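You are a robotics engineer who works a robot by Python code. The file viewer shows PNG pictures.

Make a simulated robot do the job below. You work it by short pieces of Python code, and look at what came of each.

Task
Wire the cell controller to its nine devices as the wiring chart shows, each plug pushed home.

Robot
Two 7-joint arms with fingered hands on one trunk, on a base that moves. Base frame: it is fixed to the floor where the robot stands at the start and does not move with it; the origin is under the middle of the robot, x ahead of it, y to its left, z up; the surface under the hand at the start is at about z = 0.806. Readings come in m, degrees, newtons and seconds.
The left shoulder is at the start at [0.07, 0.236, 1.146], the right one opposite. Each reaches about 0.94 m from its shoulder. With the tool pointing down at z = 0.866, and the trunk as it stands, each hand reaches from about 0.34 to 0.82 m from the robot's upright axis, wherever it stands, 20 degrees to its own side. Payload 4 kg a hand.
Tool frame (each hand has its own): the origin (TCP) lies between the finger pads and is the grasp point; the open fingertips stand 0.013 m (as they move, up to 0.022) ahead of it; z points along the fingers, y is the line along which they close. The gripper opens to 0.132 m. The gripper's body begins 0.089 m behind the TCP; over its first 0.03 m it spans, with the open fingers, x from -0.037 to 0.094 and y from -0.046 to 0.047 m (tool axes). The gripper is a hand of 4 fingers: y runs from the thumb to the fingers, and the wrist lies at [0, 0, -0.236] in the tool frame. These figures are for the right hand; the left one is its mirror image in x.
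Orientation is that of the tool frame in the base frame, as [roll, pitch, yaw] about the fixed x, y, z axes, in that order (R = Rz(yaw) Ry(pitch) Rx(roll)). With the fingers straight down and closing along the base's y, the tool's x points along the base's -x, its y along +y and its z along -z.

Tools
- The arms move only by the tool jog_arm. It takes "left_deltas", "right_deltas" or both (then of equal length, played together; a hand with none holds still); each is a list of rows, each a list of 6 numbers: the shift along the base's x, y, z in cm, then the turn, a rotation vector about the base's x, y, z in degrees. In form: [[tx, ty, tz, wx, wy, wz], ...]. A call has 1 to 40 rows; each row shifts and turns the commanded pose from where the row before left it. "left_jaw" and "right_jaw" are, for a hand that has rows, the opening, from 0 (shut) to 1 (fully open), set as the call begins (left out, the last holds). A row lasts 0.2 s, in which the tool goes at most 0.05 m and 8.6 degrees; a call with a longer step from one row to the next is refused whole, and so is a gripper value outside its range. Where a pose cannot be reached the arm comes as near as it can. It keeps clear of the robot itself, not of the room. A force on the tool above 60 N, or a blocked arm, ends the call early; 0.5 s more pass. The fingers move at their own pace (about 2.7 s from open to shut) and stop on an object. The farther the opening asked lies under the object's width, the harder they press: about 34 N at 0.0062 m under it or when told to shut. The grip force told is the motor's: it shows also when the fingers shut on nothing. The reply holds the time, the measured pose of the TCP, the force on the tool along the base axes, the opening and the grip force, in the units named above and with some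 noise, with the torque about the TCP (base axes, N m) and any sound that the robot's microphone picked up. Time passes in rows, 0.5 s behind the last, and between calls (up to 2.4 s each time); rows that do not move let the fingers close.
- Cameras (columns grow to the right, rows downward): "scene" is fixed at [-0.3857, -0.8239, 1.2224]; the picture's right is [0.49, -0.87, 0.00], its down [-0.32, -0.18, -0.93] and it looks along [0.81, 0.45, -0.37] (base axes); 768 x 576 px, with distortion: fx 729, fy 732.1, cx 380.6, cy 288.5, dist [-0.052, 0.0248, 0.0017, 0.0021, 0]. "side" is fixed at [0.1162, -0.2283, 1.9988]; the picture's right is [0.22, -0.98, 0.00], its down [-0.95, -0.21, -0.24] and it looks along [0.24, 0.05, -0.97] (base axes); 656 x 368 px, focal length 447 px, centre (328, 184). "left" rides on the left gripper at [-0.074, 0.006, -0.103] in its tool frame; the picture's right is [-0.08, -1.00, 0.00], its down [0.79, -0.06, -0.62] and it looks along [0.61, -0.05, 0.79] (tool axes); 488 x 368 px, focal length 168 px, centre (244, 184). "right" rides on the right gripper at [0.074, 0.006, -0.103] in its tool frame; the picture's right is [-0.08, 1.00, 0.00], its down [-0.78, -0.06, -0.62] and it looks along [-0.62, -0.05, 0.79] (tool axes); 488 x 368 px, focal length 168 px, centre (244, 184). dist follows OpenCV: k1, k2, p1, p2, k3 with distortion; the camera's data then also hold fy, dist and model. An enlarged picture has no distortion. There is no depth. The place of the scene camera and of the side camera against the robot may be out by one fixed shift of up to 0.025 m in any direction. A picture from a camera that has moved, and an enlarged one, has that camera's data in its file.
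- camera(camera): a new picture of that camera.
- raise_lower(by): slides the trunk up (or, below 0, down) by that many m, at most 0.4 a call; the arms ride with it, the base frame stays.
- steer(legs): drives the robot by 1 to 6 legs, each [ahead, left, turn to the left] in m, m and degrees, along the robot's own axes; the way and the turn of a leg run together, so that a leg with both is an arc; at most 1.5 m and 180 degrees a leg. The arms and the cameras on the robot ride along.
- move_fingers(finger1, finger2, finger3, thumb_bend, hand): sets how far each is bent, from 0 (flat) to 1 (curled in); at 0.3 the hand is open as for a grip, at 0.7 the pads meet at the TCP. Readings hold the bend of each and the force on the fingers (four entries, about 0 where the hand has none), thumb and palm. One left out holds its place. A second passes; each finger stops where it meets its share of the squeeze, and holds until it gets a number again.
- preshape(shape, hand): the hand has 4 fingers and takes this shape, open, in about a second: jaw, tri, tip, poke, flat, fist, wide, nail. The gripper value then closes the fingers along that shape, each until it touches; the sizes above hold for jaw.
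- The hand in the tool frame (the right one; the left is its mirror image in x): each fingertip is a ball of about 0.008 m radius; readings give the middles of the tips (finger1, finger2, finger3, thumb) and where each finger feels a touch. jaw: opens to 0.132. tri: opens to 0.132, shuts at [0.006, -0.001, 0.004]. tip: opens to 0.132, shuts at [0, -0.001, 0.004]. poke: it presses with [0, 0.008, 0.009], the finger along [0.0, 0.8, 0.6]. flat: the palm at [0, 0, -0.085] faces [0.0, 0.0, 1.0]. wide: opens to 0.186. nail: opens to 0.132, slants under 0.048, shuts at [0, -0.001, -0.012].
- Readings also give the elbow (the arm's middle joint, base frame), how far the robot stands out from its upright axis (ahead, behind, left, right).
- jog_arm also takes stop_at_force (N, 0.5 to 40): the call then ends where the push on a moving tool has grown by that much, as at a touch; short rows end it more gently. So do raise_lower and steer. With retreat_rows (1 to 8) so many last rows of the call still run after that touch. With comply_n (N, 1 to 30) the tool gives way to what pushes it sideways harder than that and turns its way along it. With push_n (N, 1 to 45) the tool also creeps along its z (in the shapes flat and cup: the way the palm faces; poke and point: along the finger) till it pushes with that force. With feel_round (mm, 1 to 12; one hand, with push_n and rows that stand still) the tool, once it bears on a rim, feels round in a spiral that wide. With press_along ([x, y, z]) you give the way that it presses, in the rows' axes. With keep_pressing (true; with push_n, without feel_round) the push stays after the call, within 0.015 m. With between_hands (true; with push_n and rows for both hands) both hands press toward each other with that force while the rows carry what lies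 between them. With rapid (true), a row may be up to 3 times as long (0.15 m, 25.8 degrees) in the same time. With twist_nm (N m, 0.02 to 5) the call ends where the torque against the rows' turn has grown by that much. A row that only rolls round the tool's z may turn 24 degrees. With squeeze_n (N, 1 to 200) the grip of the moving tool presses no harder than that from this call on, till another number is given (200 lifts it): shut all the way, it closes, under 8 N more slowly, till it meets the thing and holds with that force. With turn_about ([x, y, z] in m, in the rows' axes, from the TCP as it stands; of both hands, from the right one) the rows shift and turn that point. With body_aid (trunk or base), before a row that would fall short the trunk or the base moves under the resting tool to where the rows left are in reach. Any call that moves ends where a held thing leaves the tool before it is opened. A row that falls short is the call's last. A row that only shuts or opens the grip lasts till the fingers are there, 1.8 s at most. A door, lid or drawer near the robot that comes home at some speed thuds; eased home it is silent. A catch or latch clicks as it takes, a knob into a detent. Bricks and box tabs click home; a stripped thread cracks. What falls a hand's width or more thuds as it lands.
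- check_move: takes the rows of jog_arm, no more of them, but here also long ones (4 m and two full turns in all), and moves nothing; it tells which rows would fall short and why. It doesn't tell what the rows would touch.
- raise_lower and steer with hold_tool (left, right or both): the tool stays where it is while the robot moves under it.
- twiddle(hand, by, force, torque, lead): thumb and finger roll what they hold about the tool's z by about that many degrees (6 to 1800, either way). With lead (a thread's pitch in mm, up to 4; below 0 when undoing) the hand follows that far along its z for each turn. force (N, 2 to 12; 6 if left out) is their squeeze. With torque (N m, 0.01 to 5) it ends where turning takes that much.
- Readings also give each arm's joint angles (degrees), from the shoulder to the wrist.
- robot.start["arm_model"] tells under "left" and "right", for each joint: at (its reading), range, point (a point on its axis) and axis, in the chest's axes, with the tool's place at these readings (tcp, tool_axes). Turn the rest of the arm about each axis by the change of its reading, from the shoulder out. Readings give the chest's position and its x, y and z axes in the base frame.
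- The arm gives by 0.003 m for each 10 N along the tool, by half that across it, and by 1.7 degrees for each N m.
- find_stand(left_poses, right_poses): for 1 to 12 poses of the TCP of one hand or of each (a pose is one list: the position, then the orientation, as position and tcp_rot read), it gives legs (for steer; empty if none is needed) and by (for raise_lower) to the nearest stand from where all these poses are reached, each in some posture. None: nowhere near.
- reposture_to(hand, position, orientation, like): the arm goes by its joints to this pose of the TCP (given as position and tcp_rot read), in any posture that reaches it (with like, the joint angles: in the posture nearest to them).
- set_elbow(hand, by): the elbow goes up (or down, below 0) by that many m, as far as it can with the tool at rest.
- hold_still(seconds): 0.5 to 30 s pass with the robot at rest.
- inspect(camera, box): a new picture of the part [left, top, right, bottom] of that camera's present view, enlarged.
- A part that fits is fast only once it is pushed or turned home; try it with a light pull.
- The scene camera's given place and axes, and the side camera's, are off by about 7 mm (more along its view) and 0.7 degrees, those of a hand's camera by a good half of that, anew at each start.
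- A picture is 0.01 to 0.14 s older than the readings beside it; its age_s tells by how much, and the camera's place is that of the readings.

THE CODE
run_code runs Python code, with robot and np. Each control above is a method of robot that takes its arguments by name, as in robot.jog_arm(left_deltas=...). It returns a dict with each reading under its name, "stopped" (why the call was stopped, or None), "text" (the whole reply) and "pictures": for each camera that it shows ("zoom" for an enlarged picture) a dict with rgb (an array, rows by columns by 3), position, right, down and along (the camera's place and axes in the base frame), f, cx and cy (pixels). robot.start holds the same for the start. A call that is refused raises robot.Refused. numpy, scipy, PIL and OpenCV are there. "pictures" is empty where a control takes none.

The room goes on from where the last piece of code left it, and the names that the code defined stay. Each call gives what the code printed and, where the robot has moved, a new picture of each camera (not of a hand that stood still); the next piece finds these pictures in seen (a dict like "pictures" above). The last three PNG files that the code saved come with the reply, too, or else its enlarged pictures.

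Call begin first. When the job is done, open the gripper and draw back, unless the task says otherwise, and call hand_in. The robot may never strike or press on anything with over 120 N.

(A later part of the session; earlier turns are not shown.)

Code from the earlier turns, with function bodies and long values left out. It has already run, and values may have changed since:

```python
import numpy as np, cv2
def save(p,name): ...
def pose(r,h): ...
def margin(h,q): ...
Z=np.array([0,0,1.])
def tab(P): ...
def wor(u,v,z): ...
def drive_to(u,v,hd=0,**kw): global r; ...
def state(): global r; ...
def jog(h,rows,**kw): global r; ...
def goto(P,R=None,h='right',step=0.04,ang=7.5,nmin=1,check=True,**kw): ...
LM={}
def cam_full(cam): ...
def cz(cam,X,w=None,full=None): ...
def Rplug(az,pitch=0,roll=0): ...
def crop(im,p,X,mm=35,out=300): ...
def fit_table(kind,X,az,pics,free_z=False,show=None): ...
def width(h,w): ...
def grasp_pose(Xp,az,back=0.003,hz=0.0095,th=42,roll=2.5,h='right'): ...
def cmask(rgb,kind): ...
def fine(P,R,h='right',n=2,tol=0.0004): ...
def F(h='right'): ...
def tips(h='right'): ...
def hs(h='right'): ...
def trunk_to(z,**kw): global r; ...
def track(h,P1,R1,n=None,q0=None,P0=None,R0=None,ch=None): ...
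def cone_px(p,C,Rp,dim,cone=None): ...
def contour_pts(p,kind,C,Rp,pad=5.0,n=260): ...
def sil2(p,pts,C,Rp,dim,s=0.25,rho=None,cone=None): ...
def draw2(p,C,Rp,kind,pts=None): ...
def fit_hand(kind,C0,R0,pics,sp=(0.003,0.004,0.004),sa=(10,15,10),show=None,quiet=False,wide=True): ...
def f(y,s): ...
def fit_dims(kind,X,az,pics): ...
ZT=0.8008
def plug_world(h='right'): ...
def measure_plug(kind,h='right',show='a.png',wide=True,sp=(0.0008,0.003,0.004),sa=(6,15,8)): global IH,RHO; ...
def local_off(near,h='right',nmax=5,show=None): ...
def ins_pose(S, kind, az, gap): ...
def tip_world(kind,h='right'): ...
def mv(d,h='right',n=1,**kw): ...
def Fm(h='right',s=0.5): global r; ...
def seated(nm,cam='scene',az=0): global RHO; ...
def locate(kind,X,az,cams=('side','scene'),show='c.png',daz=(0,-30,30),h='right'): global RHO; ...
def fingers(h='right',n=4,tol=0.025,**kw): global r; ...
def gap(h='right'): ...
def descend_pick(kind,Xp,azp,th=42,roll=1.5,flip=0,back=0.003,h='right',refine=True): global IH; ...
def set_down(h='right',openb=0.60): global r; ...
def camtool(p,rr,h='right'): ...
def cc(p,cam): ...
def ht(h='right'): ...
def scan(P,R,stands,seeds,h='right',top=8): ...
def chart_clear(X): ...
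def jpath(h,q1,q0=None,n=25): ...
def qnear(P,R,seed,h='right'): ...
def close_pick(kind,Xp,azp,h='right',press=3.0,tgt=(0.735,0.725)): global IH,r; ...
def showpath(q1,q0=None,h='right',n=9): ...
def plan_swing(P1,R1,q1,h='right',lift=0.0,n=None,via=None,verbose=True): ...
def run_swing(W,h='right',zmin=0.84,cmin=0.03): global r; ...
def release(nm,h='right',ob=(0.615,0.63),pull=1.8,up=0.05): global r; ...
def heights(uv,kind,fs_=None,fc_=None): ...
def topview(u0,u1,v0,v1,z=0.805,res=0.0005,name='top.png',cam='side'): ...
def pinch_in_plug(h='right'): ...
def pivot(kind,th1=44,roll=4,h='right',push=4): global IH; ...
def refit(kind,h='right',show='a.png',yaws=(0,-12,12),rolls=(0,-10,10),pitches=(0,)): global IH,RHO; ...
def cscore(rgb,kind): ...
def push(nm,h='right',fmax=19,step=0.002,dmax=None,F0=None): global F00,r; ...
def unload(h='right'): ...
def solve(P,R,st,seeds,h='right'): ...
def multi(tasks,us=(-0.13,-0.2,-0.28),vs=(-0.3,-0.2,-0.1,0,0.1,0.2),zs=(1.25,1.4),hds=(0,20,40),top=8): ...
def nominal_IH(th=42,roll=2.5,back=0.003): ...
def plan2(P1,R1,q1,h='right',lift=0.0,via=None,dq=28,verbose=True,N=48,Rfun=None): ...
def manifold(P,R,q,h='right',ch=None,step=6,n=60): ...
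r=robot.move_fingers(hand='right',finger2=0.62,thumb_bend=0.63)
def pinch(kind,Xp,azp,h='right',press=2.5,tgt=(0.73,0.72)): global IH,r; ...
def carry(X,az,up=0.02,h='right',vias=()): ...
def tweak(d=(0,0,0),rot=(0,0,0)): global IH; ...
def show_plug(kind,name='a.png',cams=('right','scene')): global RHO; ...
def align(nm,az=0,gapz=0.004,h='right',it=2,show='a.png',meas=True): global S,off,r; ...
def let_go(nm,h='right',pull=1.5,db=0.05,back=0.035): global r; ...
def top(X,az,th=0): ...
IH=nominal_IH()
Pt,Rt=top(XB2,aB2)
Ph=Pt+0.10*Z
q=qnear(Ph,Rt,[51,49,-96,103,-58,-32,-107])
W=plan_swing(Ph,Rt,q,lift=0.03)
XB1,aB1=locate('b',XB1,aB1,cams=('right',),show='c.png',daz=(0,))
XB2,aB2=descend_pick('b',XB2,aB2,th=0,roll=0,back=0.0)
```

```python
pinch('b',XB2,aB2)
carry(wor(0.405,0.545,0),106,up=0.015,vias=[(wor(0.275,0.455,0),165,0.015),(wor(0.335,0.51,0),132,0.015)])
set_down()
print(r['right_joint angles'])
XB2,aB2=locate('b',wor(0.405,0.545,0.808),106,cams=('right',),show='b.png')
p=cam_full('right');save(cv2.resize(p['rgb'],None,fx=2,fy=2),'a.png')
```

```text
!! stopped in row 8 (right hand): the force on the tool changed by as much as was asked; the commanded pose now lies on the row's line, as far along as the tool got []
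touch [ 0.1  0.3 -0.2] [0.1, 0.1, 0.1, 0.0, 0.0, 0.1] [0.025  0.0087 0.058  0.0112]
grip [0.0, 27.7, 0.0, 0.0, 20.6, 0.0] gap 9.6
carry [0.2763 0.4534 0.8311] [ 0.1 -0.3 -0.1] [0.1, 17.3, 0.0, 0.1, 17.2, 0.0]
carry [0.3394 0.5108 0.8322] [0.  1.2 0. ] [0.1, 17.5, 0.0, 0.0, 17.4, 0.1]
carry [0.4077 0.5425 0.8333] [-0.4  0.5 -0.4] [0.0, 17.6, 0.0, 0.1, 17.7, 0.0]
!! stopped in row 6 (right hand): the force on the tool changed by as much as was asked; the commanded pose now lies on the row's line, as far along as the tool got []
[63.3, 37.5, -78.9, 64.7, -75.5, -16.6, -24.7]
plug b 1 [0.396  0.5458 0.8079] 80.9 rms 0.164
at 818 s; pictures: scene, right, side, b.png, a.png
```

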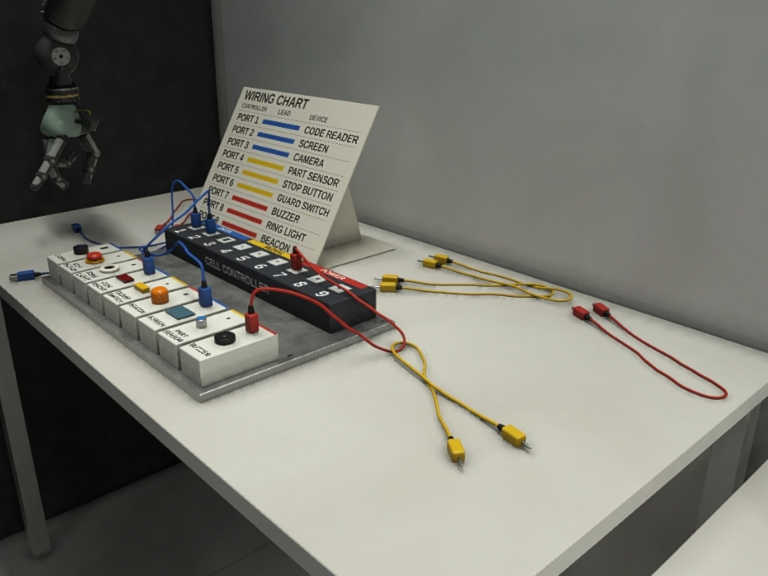

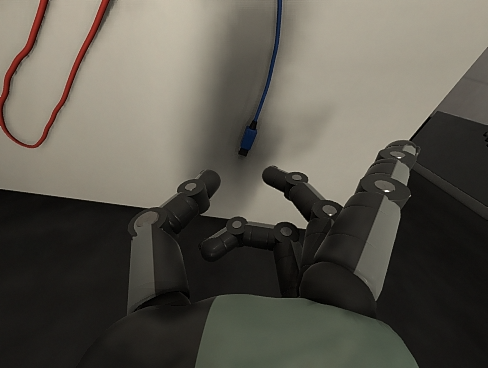

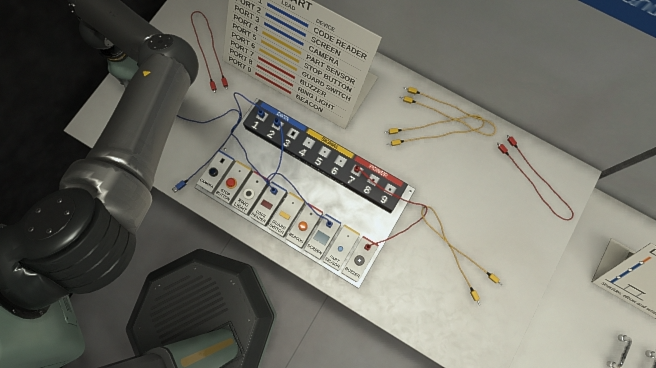

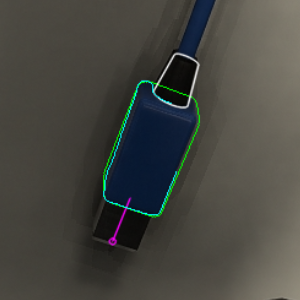

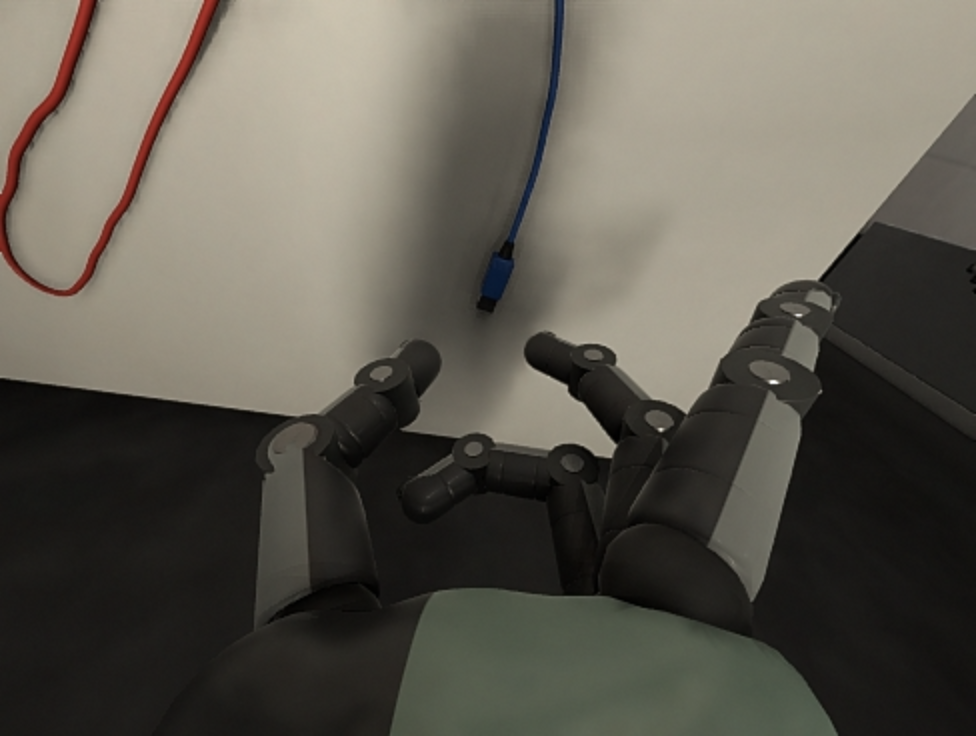

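```python
Pt,Rt=top(XB1,aB1-6);goto(Pt+0.09*Z,Rt);print(r['right_joint angles'])
fingers(finger2=0.62,thumb_bend=0.63)
XB1,aB1=locate('b',XB1,aB1,cams=('right',),show='c.png',daz=(0,))
Pt,Rt=top(XB1,aB1-8)
goto(Pt+0.045*Z,Rt,step=0.02);state()
XB1,aB1=locate('b',XB1,aB1,cams=('right',),show='c.png',daz=(0,))
Pt,Rt=top(XB1,aB1-8)
goto(Pt+0.005*Z,Rt,step=0.007,check=False,stop_at_force=3);print(F(),r['right_finger forces'],[tab(t).round(3) for t in tips()])
save(cz('scene',XB1+0.03*Z,130),'b.png')
```

```text
[52.0, 62.7, -90.3, 125.5, -69.8, -33.4, -40.1]
plug b 1 [0.2275 0.331  0.8078] 160.9 rms 0.125
plug b 1 [0.2254 0.3309 0.8079] 160.9 rms 0.13
[ 0.2 -0.   0.1] [0.1, 0.0, 0.0, 0.0, 0.1, 0.0] [array([0.117, 0.281, 0.833]), array([0.107, 0.365, 0.815]), array([0.09 , 0.411, 0.864]), array([0.113, 0.408, 0.817])]
at 825 s; pictures: scene, right, side, c.png, b.png
```

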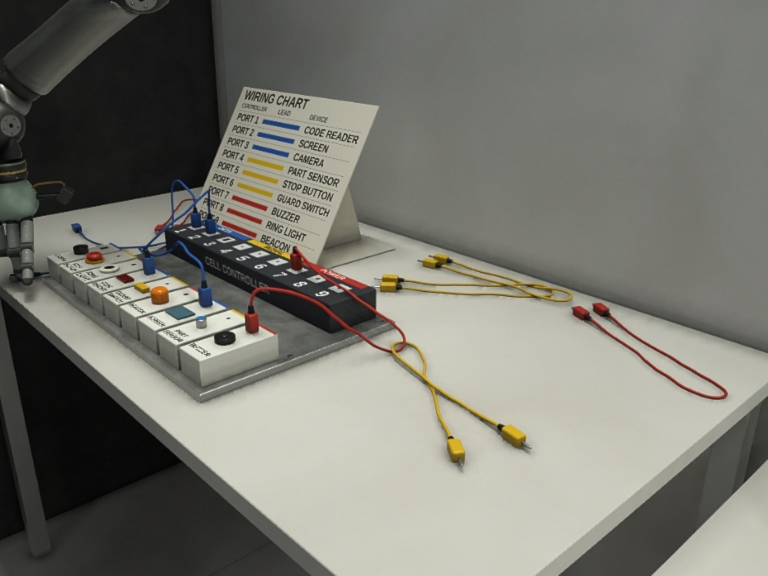

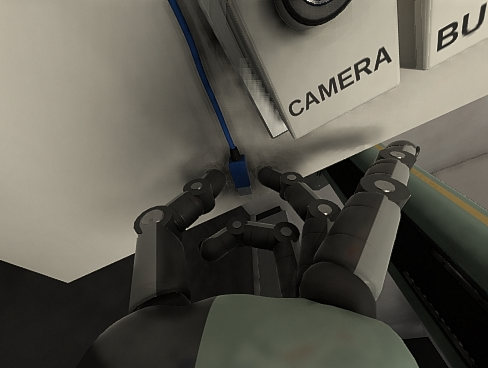

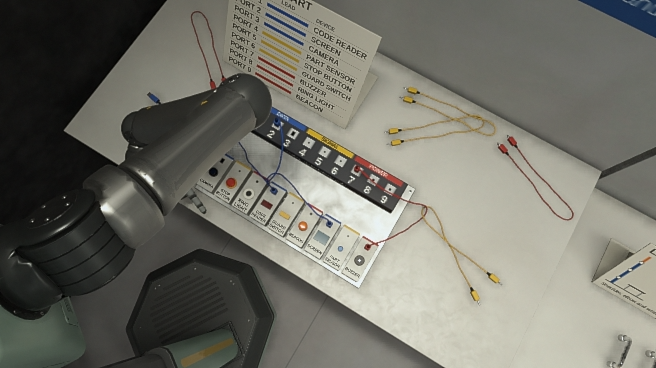

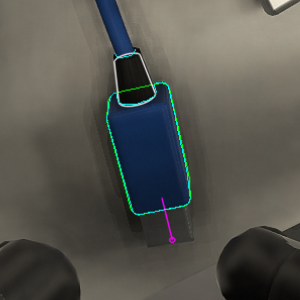

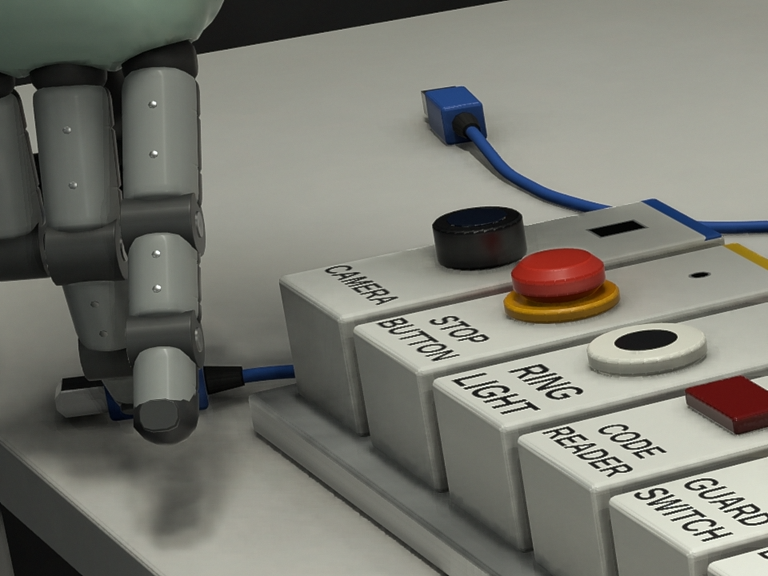

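```python
pinch('b',XB1,aB1-8)
carry(wor(0.315,0.47,0),108,up=0.015,vias=[(wor(0.24,0.385,0),142,0.015)])
set_down()
print(r['right_joint angles'])
XB1,aB1=locate('b',wor(0.315,0.47,0.808),108,cams=('right',),show='b.png')
p=cam_full('right');save(cv2.resize(p['rgb'],None,fx=2,fy=2),'a.png')
```

```text
!! stopped in row 10 (right hand): the force on the tool changed by as much as was asked; the commanded pose now lies on the row's line, as far along as the tool got []
touch [ 0.2 -0.   1.9] [0.0, 0.0, 0.1, 0.1, 2.1, 0.0] [0.0266 0.0097 0.0581 0.0103]
grip [0.0, 11.1, 0.0, 0.0, 13.2, 0.0] gap 10.3
carry [0.2375 0.3869 0.8306] [-0.1 -0.4 -0.5] [0.0, 10.6, 0.0, 0.1, 10.6, 0.1]
carry [0.3202 0.4718 0.8316] [-0.3  0.4 -1. ] [0.1, 10.7, 0.0, 0.0, 10.6, 0.0]
!! stopped in row 6 (right hand): the force on the tool changed by as much as was asked; the commanded pose now lies on the row's line, as far along as the tool got []
[59.3, 47.6, -83.0, 93.7, -74.8, -21.5, -7.7]
plug b 1 [0.3209 0.4699 0.8079] 108.9 rms 0.116
at 839 s; pictures: scene, right, side, b.png, a.png
```

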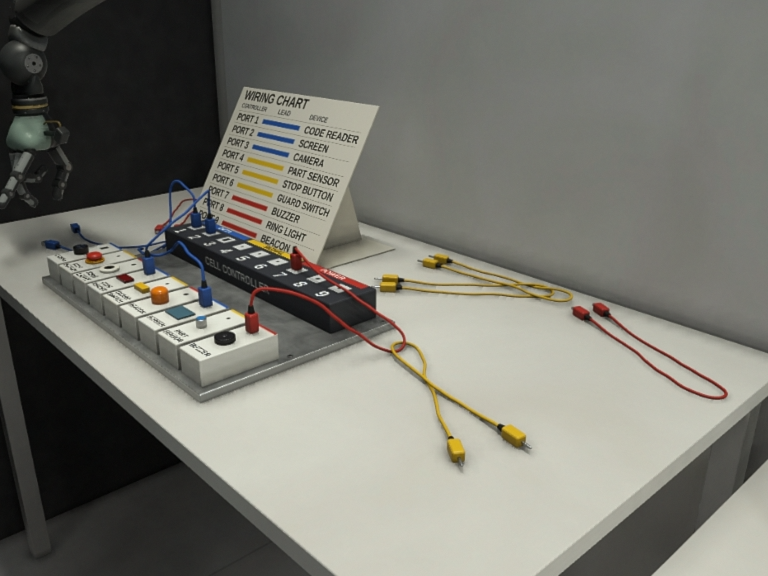

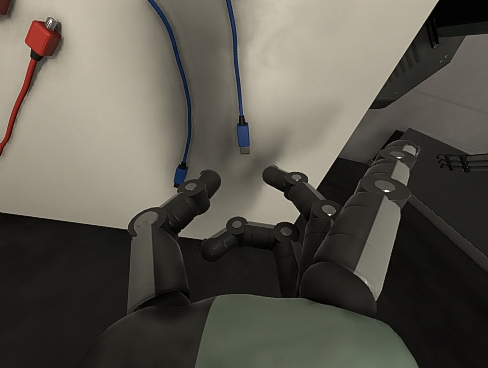

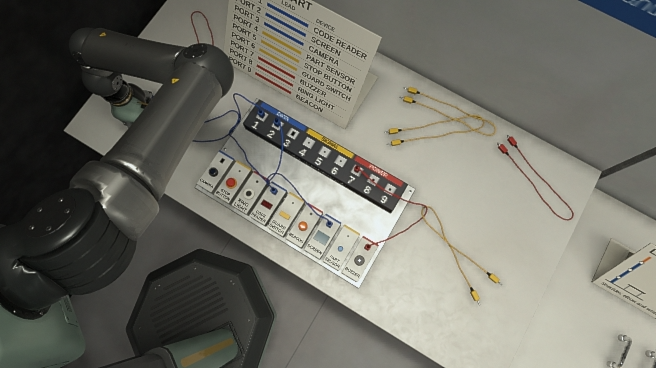

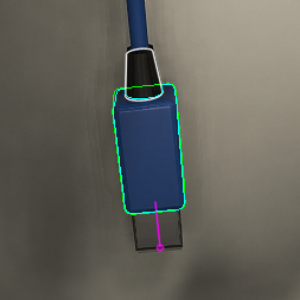

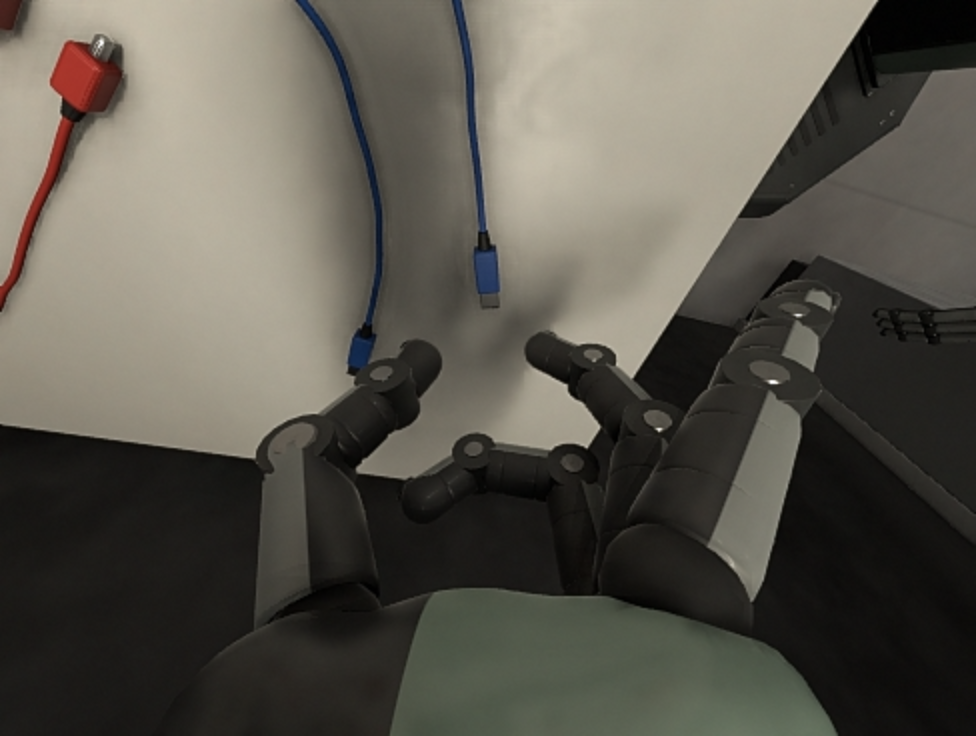

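```python
mv(0.02*Z,n=2)
drive_to(-0.16,0.21,41,hold_tool='right');print(r['right_joint angles'])
Pg,Rg=grasp_pose(XB1,aB1,0.003,0.0105,42,3)
Ph=Pg+0.09*Z;q=qnear(Ph,Rg,[36,45,-74,85,-26,-2,-40]);print(q.round())
W=plan_swing(Ph,Rg,q,lift=0.01);run_swing(W,zmin=0.87)
fingers(finger2=0.62,thumb_bend=0.63)
XB1,aB1=locate('b',XB1,aB1,cams=('right',),show='c.png',daz=(0,))
XB1,aB1=descend_pick('b',XB1,aB1,roll=3)
```

```text
base [-0.1603  0.2092  0.    ] 40.9 None
[68.0, 22.7, -88.4, 77.2, -78.7, -18.2, -14.3]
[ 41.  48. -68.  89. -41.   1. -45.]
  [ 58.  38. -77.  83. -63.  -5. -30.] [0.321 0.468 0.923] zmin 0.896 chart 0.222 dev 0.011 [-0.25  0.31 -0.92]
  [ 41.  48. -68.  89. -41.   1. -45.] [0.322 0.464 0.904] zmin 0.889 chart 0.216 dev 0.009 [-0.25  0.62 -0.74]
swung [41.7, 48.2, -69.9, 89.7, -39.7, 0.7, -44.5] [0.0, 0.1, 0.1, 0.1, 0.0, 0.0]
plug b 1 [0.3211 0.469  0.8078] 108.3 rms 0.14
plug b 1 [0.3197 0.4698 0.8079] 108.0 rms 0.167
hand cam shift [-1.3  0.8  0. ]
down [-0.1  0.2 -0.7] [0.0, 0.0, 0.1, 0.0, 0.1, 0.1] [0.8169 0.8152 0.8649 0.8151]
at 851 s; pictures: scene, right, left, side, c.png, a.png
```

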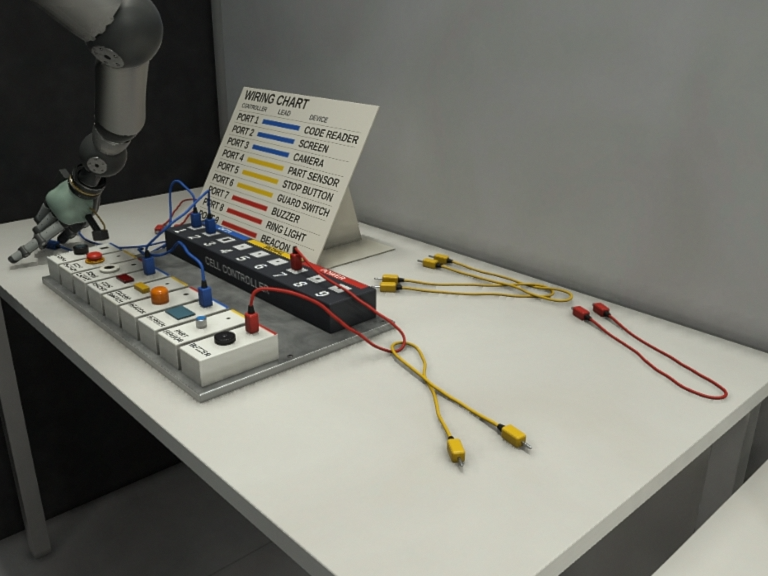

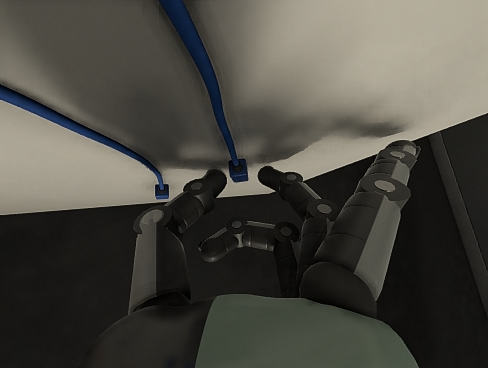

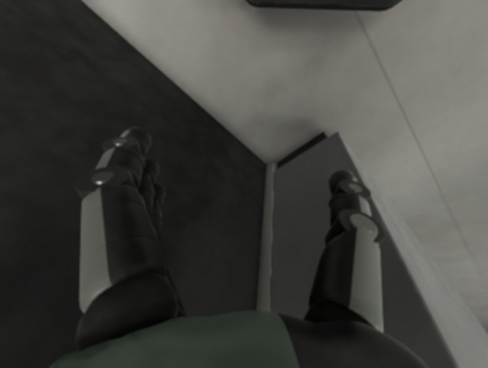

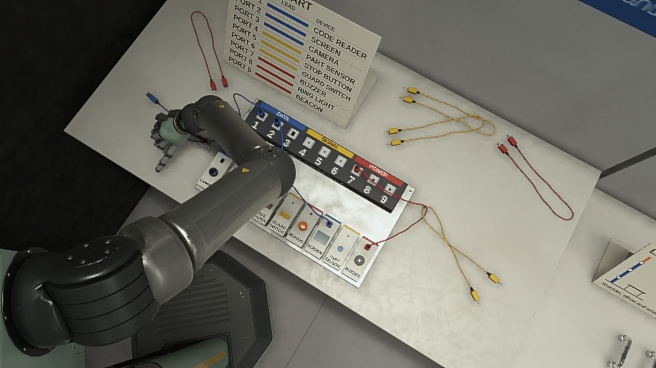

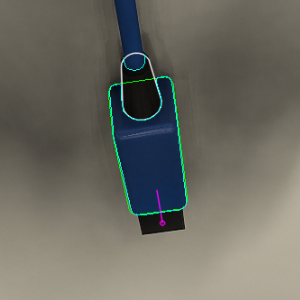

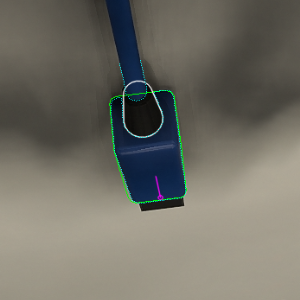

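```python
def touch(h='right',hz=0.0108):
    global r
    r=robot.move_fingers(hand=h,finger2=0.65,thumb_bend=0.66)
    for i in range(4):
        t=tips(h)[:,2]-ZT;zz=min(t[1],t[3]);ff=max(r[h+'_finger forces'][:5])
        if ff>0.8 or zz<hz-0.0012: break
        d=max(min(zz-hz,0.004),0.001)
        jog(h,[[0,0,-d*50,0,0,0]]*2,stop_at_force=5)
    print('touch',F(h),r[h+'_finger forces'],(tips(h)[:,2]-ZT).round(4))
def close_pick(kind,Xp,azp,h='right',tgt=(0.75,0.74),meas=True):
    global IH,r
    touch(h)
    r=robot.move_fingers(hand=h,finger2=tgt[0],thumb_bend=tgt[1]);print('closed',r[h+'_bend'],r[h+'_finger forces'],'gap %.1f'%(gap(h)*1000))
    P,R=pose(r,h);t=np.array(r[h+'_fingertips']);yp=R.T@Rplug(azp)[:,1]
    c=R.T@(Xp-P);c=c+yp*(((t[1]+t[3])/2+[0,0.001,0]-c)@yp)
    IH=(c,R.T@Rplug(azp))
    jog(h,[[0,0,0.4,0,0,0]]*3+[[0,0,1,0,0,0]]*3);print(r[h+'_finger forces'])
    if meas: measure_plug(kind,h);print('pinch',pinch_in_plug(h))
close_pick('b',XB1,aB1)
Pi,Ri=ins_pose(LM['camera'],'b',90,0.08)
```

```text
!! stopped in row 2 (right hand): the force on the tool changed by as much as was asked; the commanded pose now lies on the row's line, as far along as the tool got []
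touch [-2.2 -0.9  3.3] [0.0, 0.0, 0.0, 0.0, 3.0, 0.0] [0.0144 0.0137 0.0627 0.0125]
closed [0.0, 0.67, 1.0, 0.68] [0.1, 13.2, 0.0, 0.1, 15.2, 0.0] gap 8.8
[0.0, 13.1, 0.1, 0.0, 13.2, 0.1]
fit 1 d [-0.4  0.8 -1.4] rot [ 2.   0.  -0.4] off [] rms 0.143
in hand [2.  2.1 8.8] phi 48.0 axis [-0.307  0.952 -0.   ]
pinch [-1.5 -1.7  4.1]
at 856 s; pictures: scene, right, side, a.png
```

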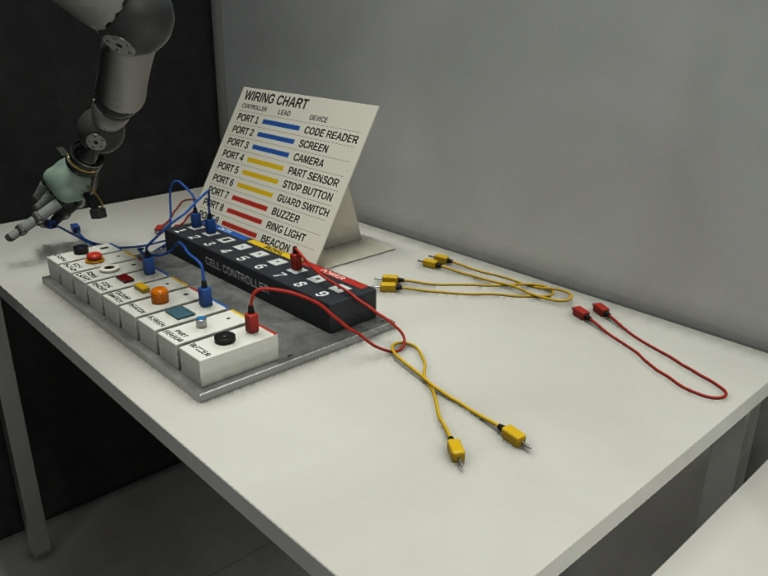

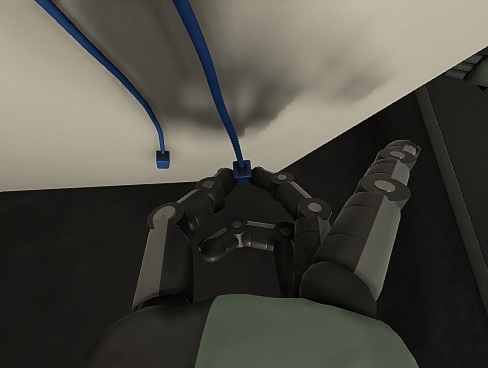

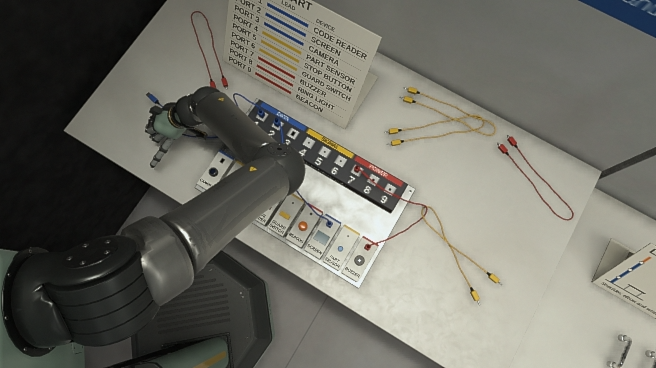

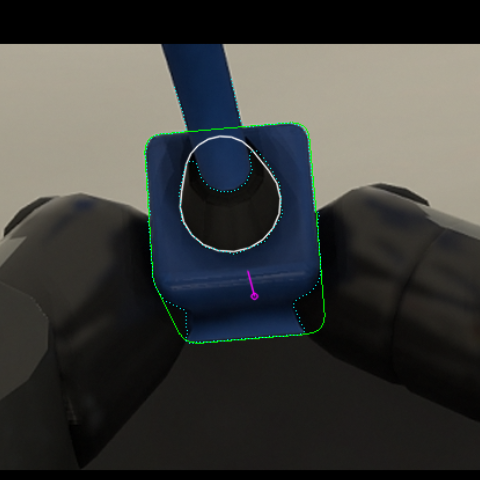

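```python
goto(wor(0.35,0.40,0.935))
fingers(finger1=0.58);print(r['right_finger forces'],r['right_joint angles'])
Pi,Ri=ins_pose(LM['camera'],'b',90,0.06)
Pm=Pi+wor(0.0,0.05,0.0)-wor(0,0,0)
q=qnear(Pm,Ri,[-25,51,-7,105,-34,-2,118]);print(q.round(),tab(Pm))
W=plan2(Pm,Ri,q,lift=0.02)
```

```text
[0.0, 13.0, 0.0, 0.1, 13.0, 0.0] [39.6, 59.0, -66.5, 96.8, -40.4, 4.8, -43.8]
[-22.  43.   5. 112. -51. -11. 121.] [0.335  0.3011 0.9388]
  [ 30  61 -55 101 -42   2 -18] [0.347 0.387 0.945] zmin 0.910 chart 0.202 dev 0.001 [-0.21  0.65 -0.73]
  [ 20  62 -44 105 -43  -1   8] [0.345 0.372 0.953] zmin 0.898 chart 0.202 dev 0.001 [-0.17  0.67 -0.73]
  [  9  61 -32 108 -43  -3  34] [0.343 0.358 0.957] zmin 0.891 chart 0.215 dev 0.001 [-0.13  0.69 -0.72]
  [ -3  59 -20 110 -44  -6  61] [0.34  0.341 0.957] zmin 0.890 chart 0.242 dev 0.002 [-0.09  0.7  -0.7 ]
  [-13  54  -8 112 -46  -8  87] [0.338 0.324 0.951] zmin 0.893 chart 0.236 dev 0.003 [-0.05  0.72 -0.69]
  [-21  45   3 112 -50 -10 115] [0.336 0.305 0.941] zmin 0.904 chart 0.196 dev 0.003 [ 0.    0.74 -0.67]
  [-22  43   5 112 -51 -11 121] [0.335 0.301 0.939] zmin 0.925 chart 0.192 dev 0.000 [ 0.01  0.74 -0.67]
roll 191 rest 0 zmin 0.890 chart 0.192 margin 32
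at 861 s; pictures: scene, right, side
```

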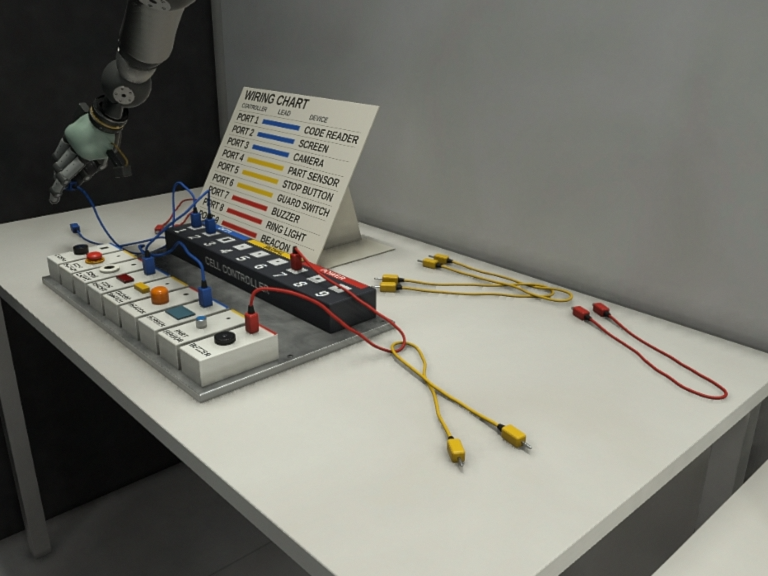

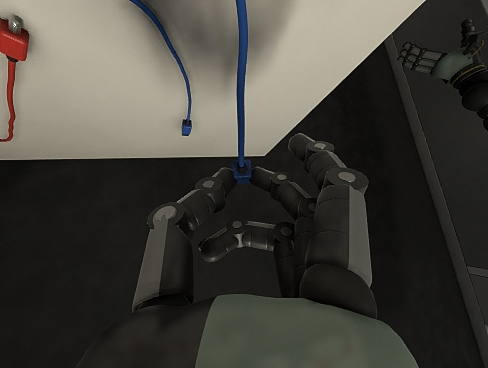

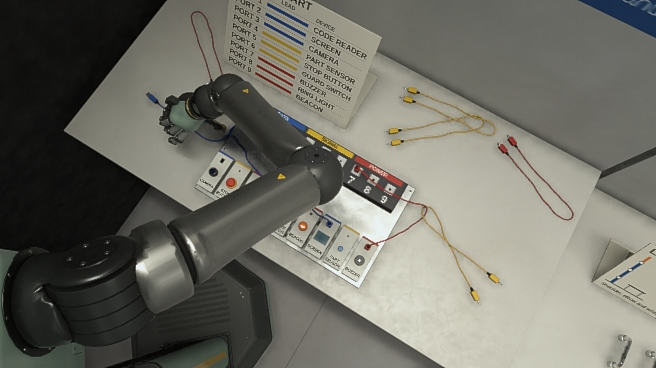

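```python
run_swing(W,zmin=0.88)
print(F())
measure_plug('b',wide=False,sp=(0.0003,0.003,0.004));print(pinch_in_plug())
save(cz('scene',r['right_position']-0.04*Z,180),'b.png')
```

```text
swung [-22.7, 43.2, 5.2, 112.4, -50.4, -10.8, 121.1] [0.0, 12.7, 0.0, 0.0, 12.8, 0.0]
[-0.5 -0.5  0. ]
fit 1 d [ 0.  -0.3 -0.2] rot [ 0.4  0.4 -0.4] off [] rms 0.168
in hand [2.2 1.8 9. ] phi 47.6 axis [-0.004  0.004 -1.   ]
[-1.6 -2.   4.5]
at 869 s; pictures: scene, right, side, a.png, b.png
```

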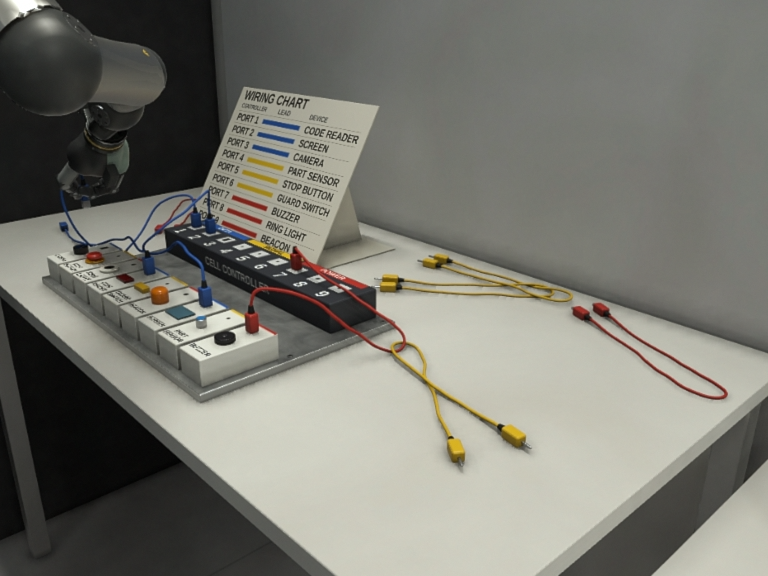

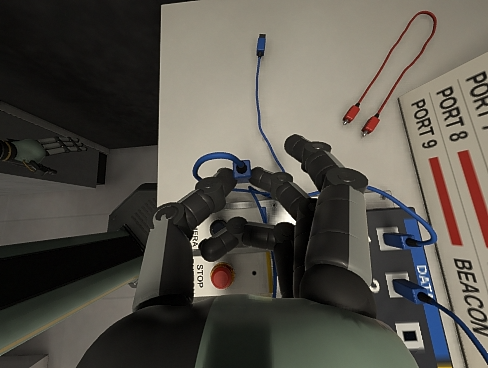

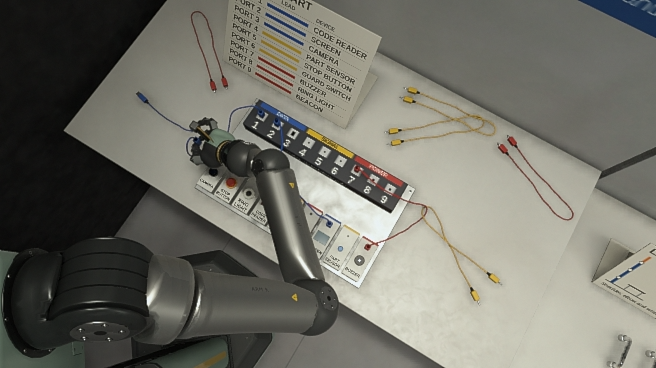

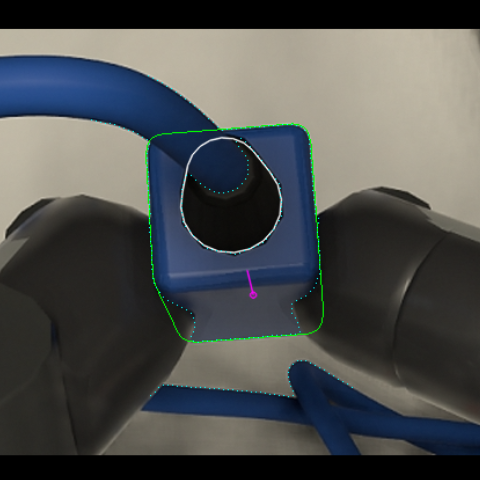

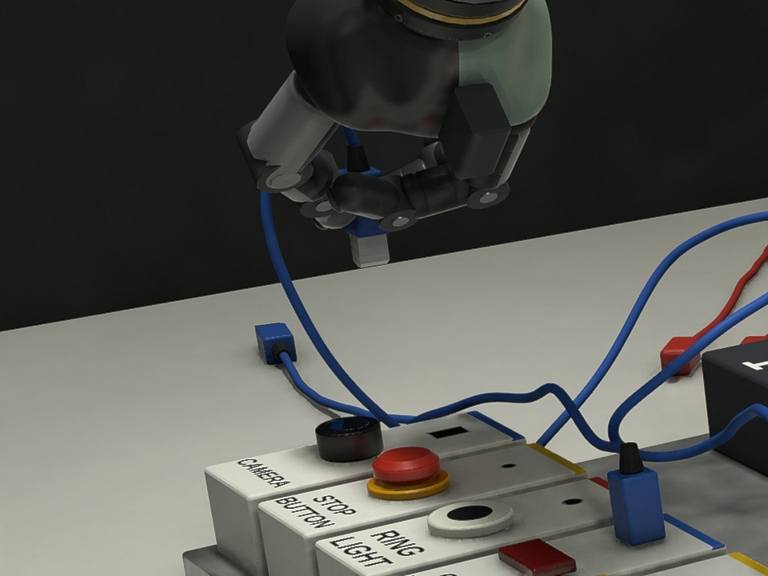

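```python
Pi,Ri=ins_pose(LM['camera'],'b',90,0.035);goto(Pi,Ri,step=0.015,check=False,stop_at_force=4)
e=align('camera',az=90)
save(cz('scene',LM['camera']+0.015*Z,80),'b.png');print(r['right_joint angles'])
```

```text
fit 1 d [-0. -0. -0.] rot [ 0.5 -0.1 -0. ] off [] rms 0.18
in hand [2.2 1.8 9. ] phi 47.7 axis [-0.004  0.004 -1.   ]
offset [2.2 0.5 0.1] ['camera', 'ring', 'p3'] rms 0.31
  tip-socket [-1.2  2.7 35.1] angle 0.7 [0.04, -0.09, 0.05] [0.0, 12.7, 0.0, 0.1, 12.7, 0.1]
fit 1 d [0. 0. 0.] rot [-0.3  0.  -0. ] off [] rms 0.169
in hand [2.1 1.8 8.9] phi 47.7 axis [ 0.001 -0.001 -1.   ]
offset [ 0.2 -0.6  0.6] ['p3'] rms 0.00
  tip-socket [ 0.2 -0.2  2.4] angle 0.3 [0.29, -0.13, -0.17] [0.0, 12.9, 0.0, 0.0, 12.8, 0.1]
[-27.3, 42.6, 5.8, 102.9, -47.2, -3.1, 109.8]
at 875 s; pictures: scene, right, side, a.png, b.png
```

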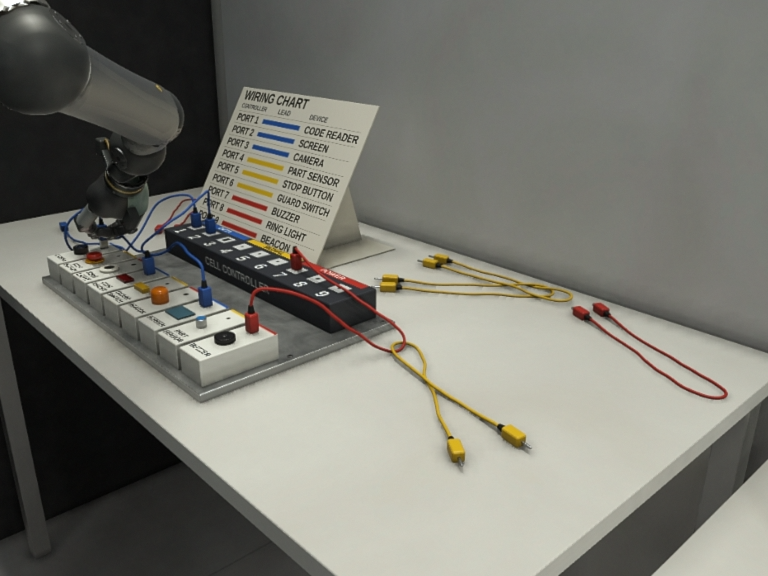

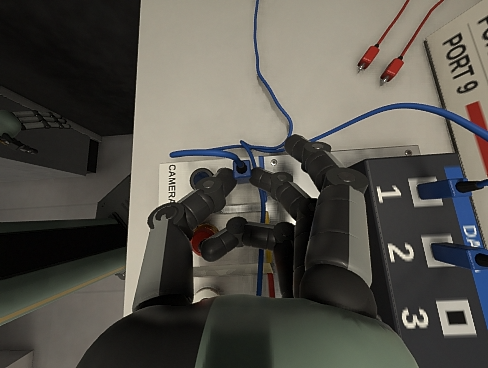

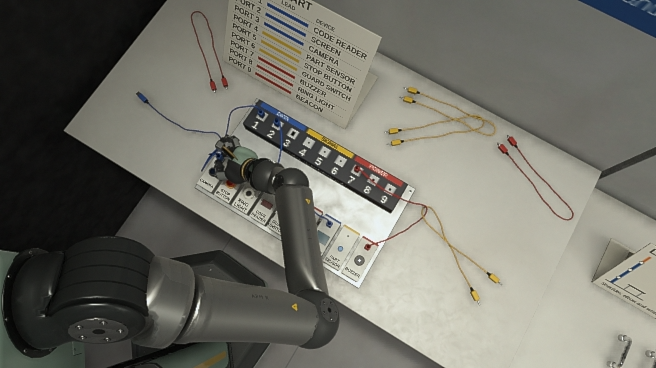

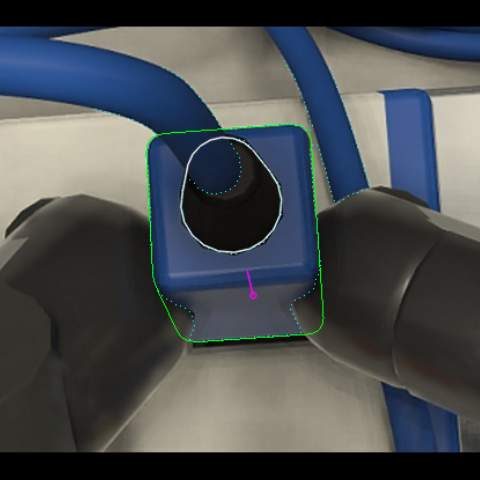

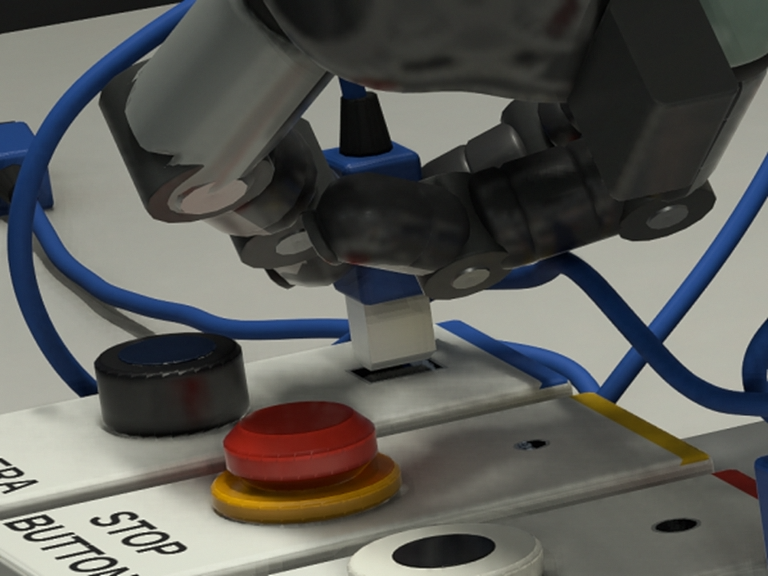

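```python
ok=push('camera',fmax=17)
print(r['right_touch'])
save(cz('scene',LM['camera']+0.015*Z,80),'b.png')
```

```text
d 0.1 [-0.3  0.1 -0.2] [0.1, 12.8, 0.0, 0.1, 12.8, 0.0] gap 10.2
  d 2.3 [ 0.1  0.3 -0.2] [0.0, 13.1, 0.1, 0.1, 12.9, 0.0] gap 10.2
  d 4.0 [-0.9  0.1  2.1] [0.0, 13.2, 0.1, 0.0, 13.4, 0.0] gap 10.2
  d 4.1 [-0.5  0.3  3.3] [0.0, 13.9, 0.0, 0.1, 13.5, 0.0] gap 10.2
  d 7.2 [ 0.4 -0.   3.9] [0.1, 14.1, 0.0, 0.0, 13.7, 0.0] gap 10.2
  d 7.6 [-0.1  0.   6. ] [0.0, 14.6, 0.0, 0.1, 14.4, 0.0] gap 10.2
  d 7.9 [-0.9  0.9  8. ] [0.1, 14.5, 0.0, 0.0, 14.6, 0.0] gap 10.2
  d 9.9 [-0.9 -0.8 10.5] [0.0, 15.0, 0.1, 0.0, 15.2, 0.0] gap 10.2
  d 11.3 [ 0.  -0.6 13.1] [0.0, 15.4, 0.0, 0.0, 15.2, 0.1] gap 10.2
>> heard: snap
  d 14.5 [-0.4 -0.6 10.5] [0.1, 15.3, 0.0, 0.0, 14.9, 0.0] gap 10.2
SNAP
[None, [0.0006, 0.0074, 0.0038], None, [-0.0004, -0.0064, 0.0041]]
at 886 s; pictures: scene, right, side, b.png
```

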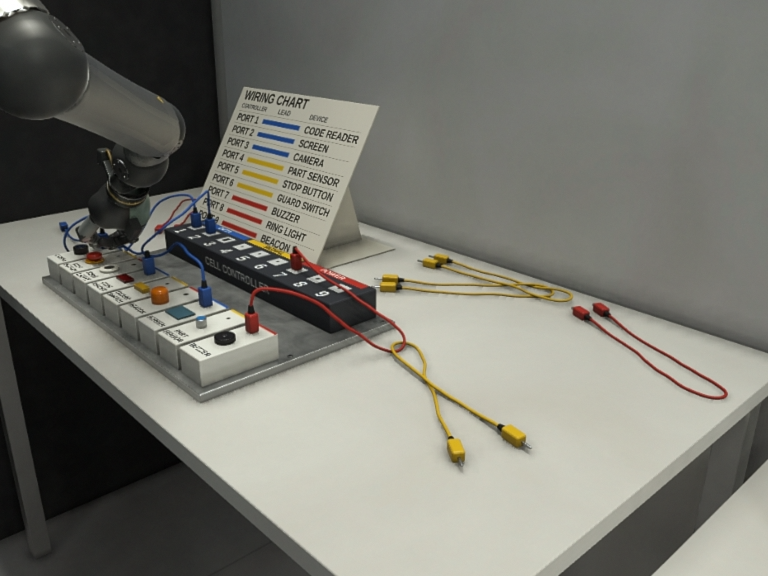

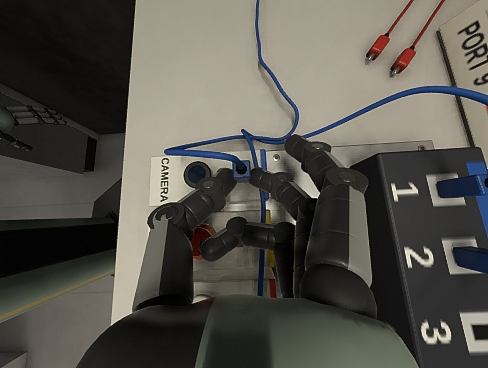

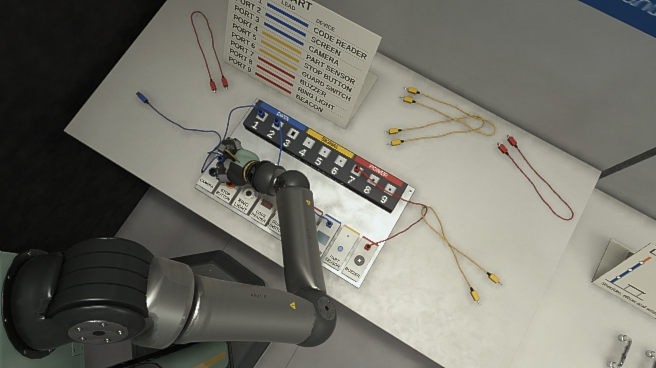

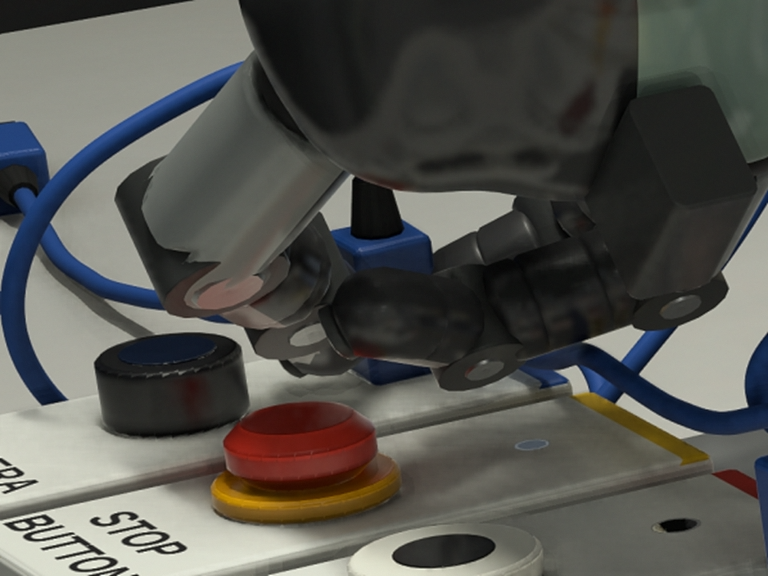

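```python
let_go('camera',db=0.04,back=0.03)
mv(0.07*Z,n=4,stop_at_force=3)
save(seated('camera','scene',90),'a.png')
state()
p=cam_full('right');save(cv2.resize(p['rgb'],None,fx=2,fy=2),'c.png')
topview(0.2,0.6,0.2,0.7,res=0.0006,name='b.png')
```

```text
pull -2.5 N after 2.2 mm [0.0, 13.4, 0.0, 0.1, 12.6, 0.0]
gap 0.0226 [0.0, 0.0, 0.0, 0.1, 2.7, 0.1] [0.57, 0.63, 1.0, 0.66]
[ 0.5 -0.3  0.3] None
at 896 s; pictures: scene, right, side, a.png, c.png, b.png
```

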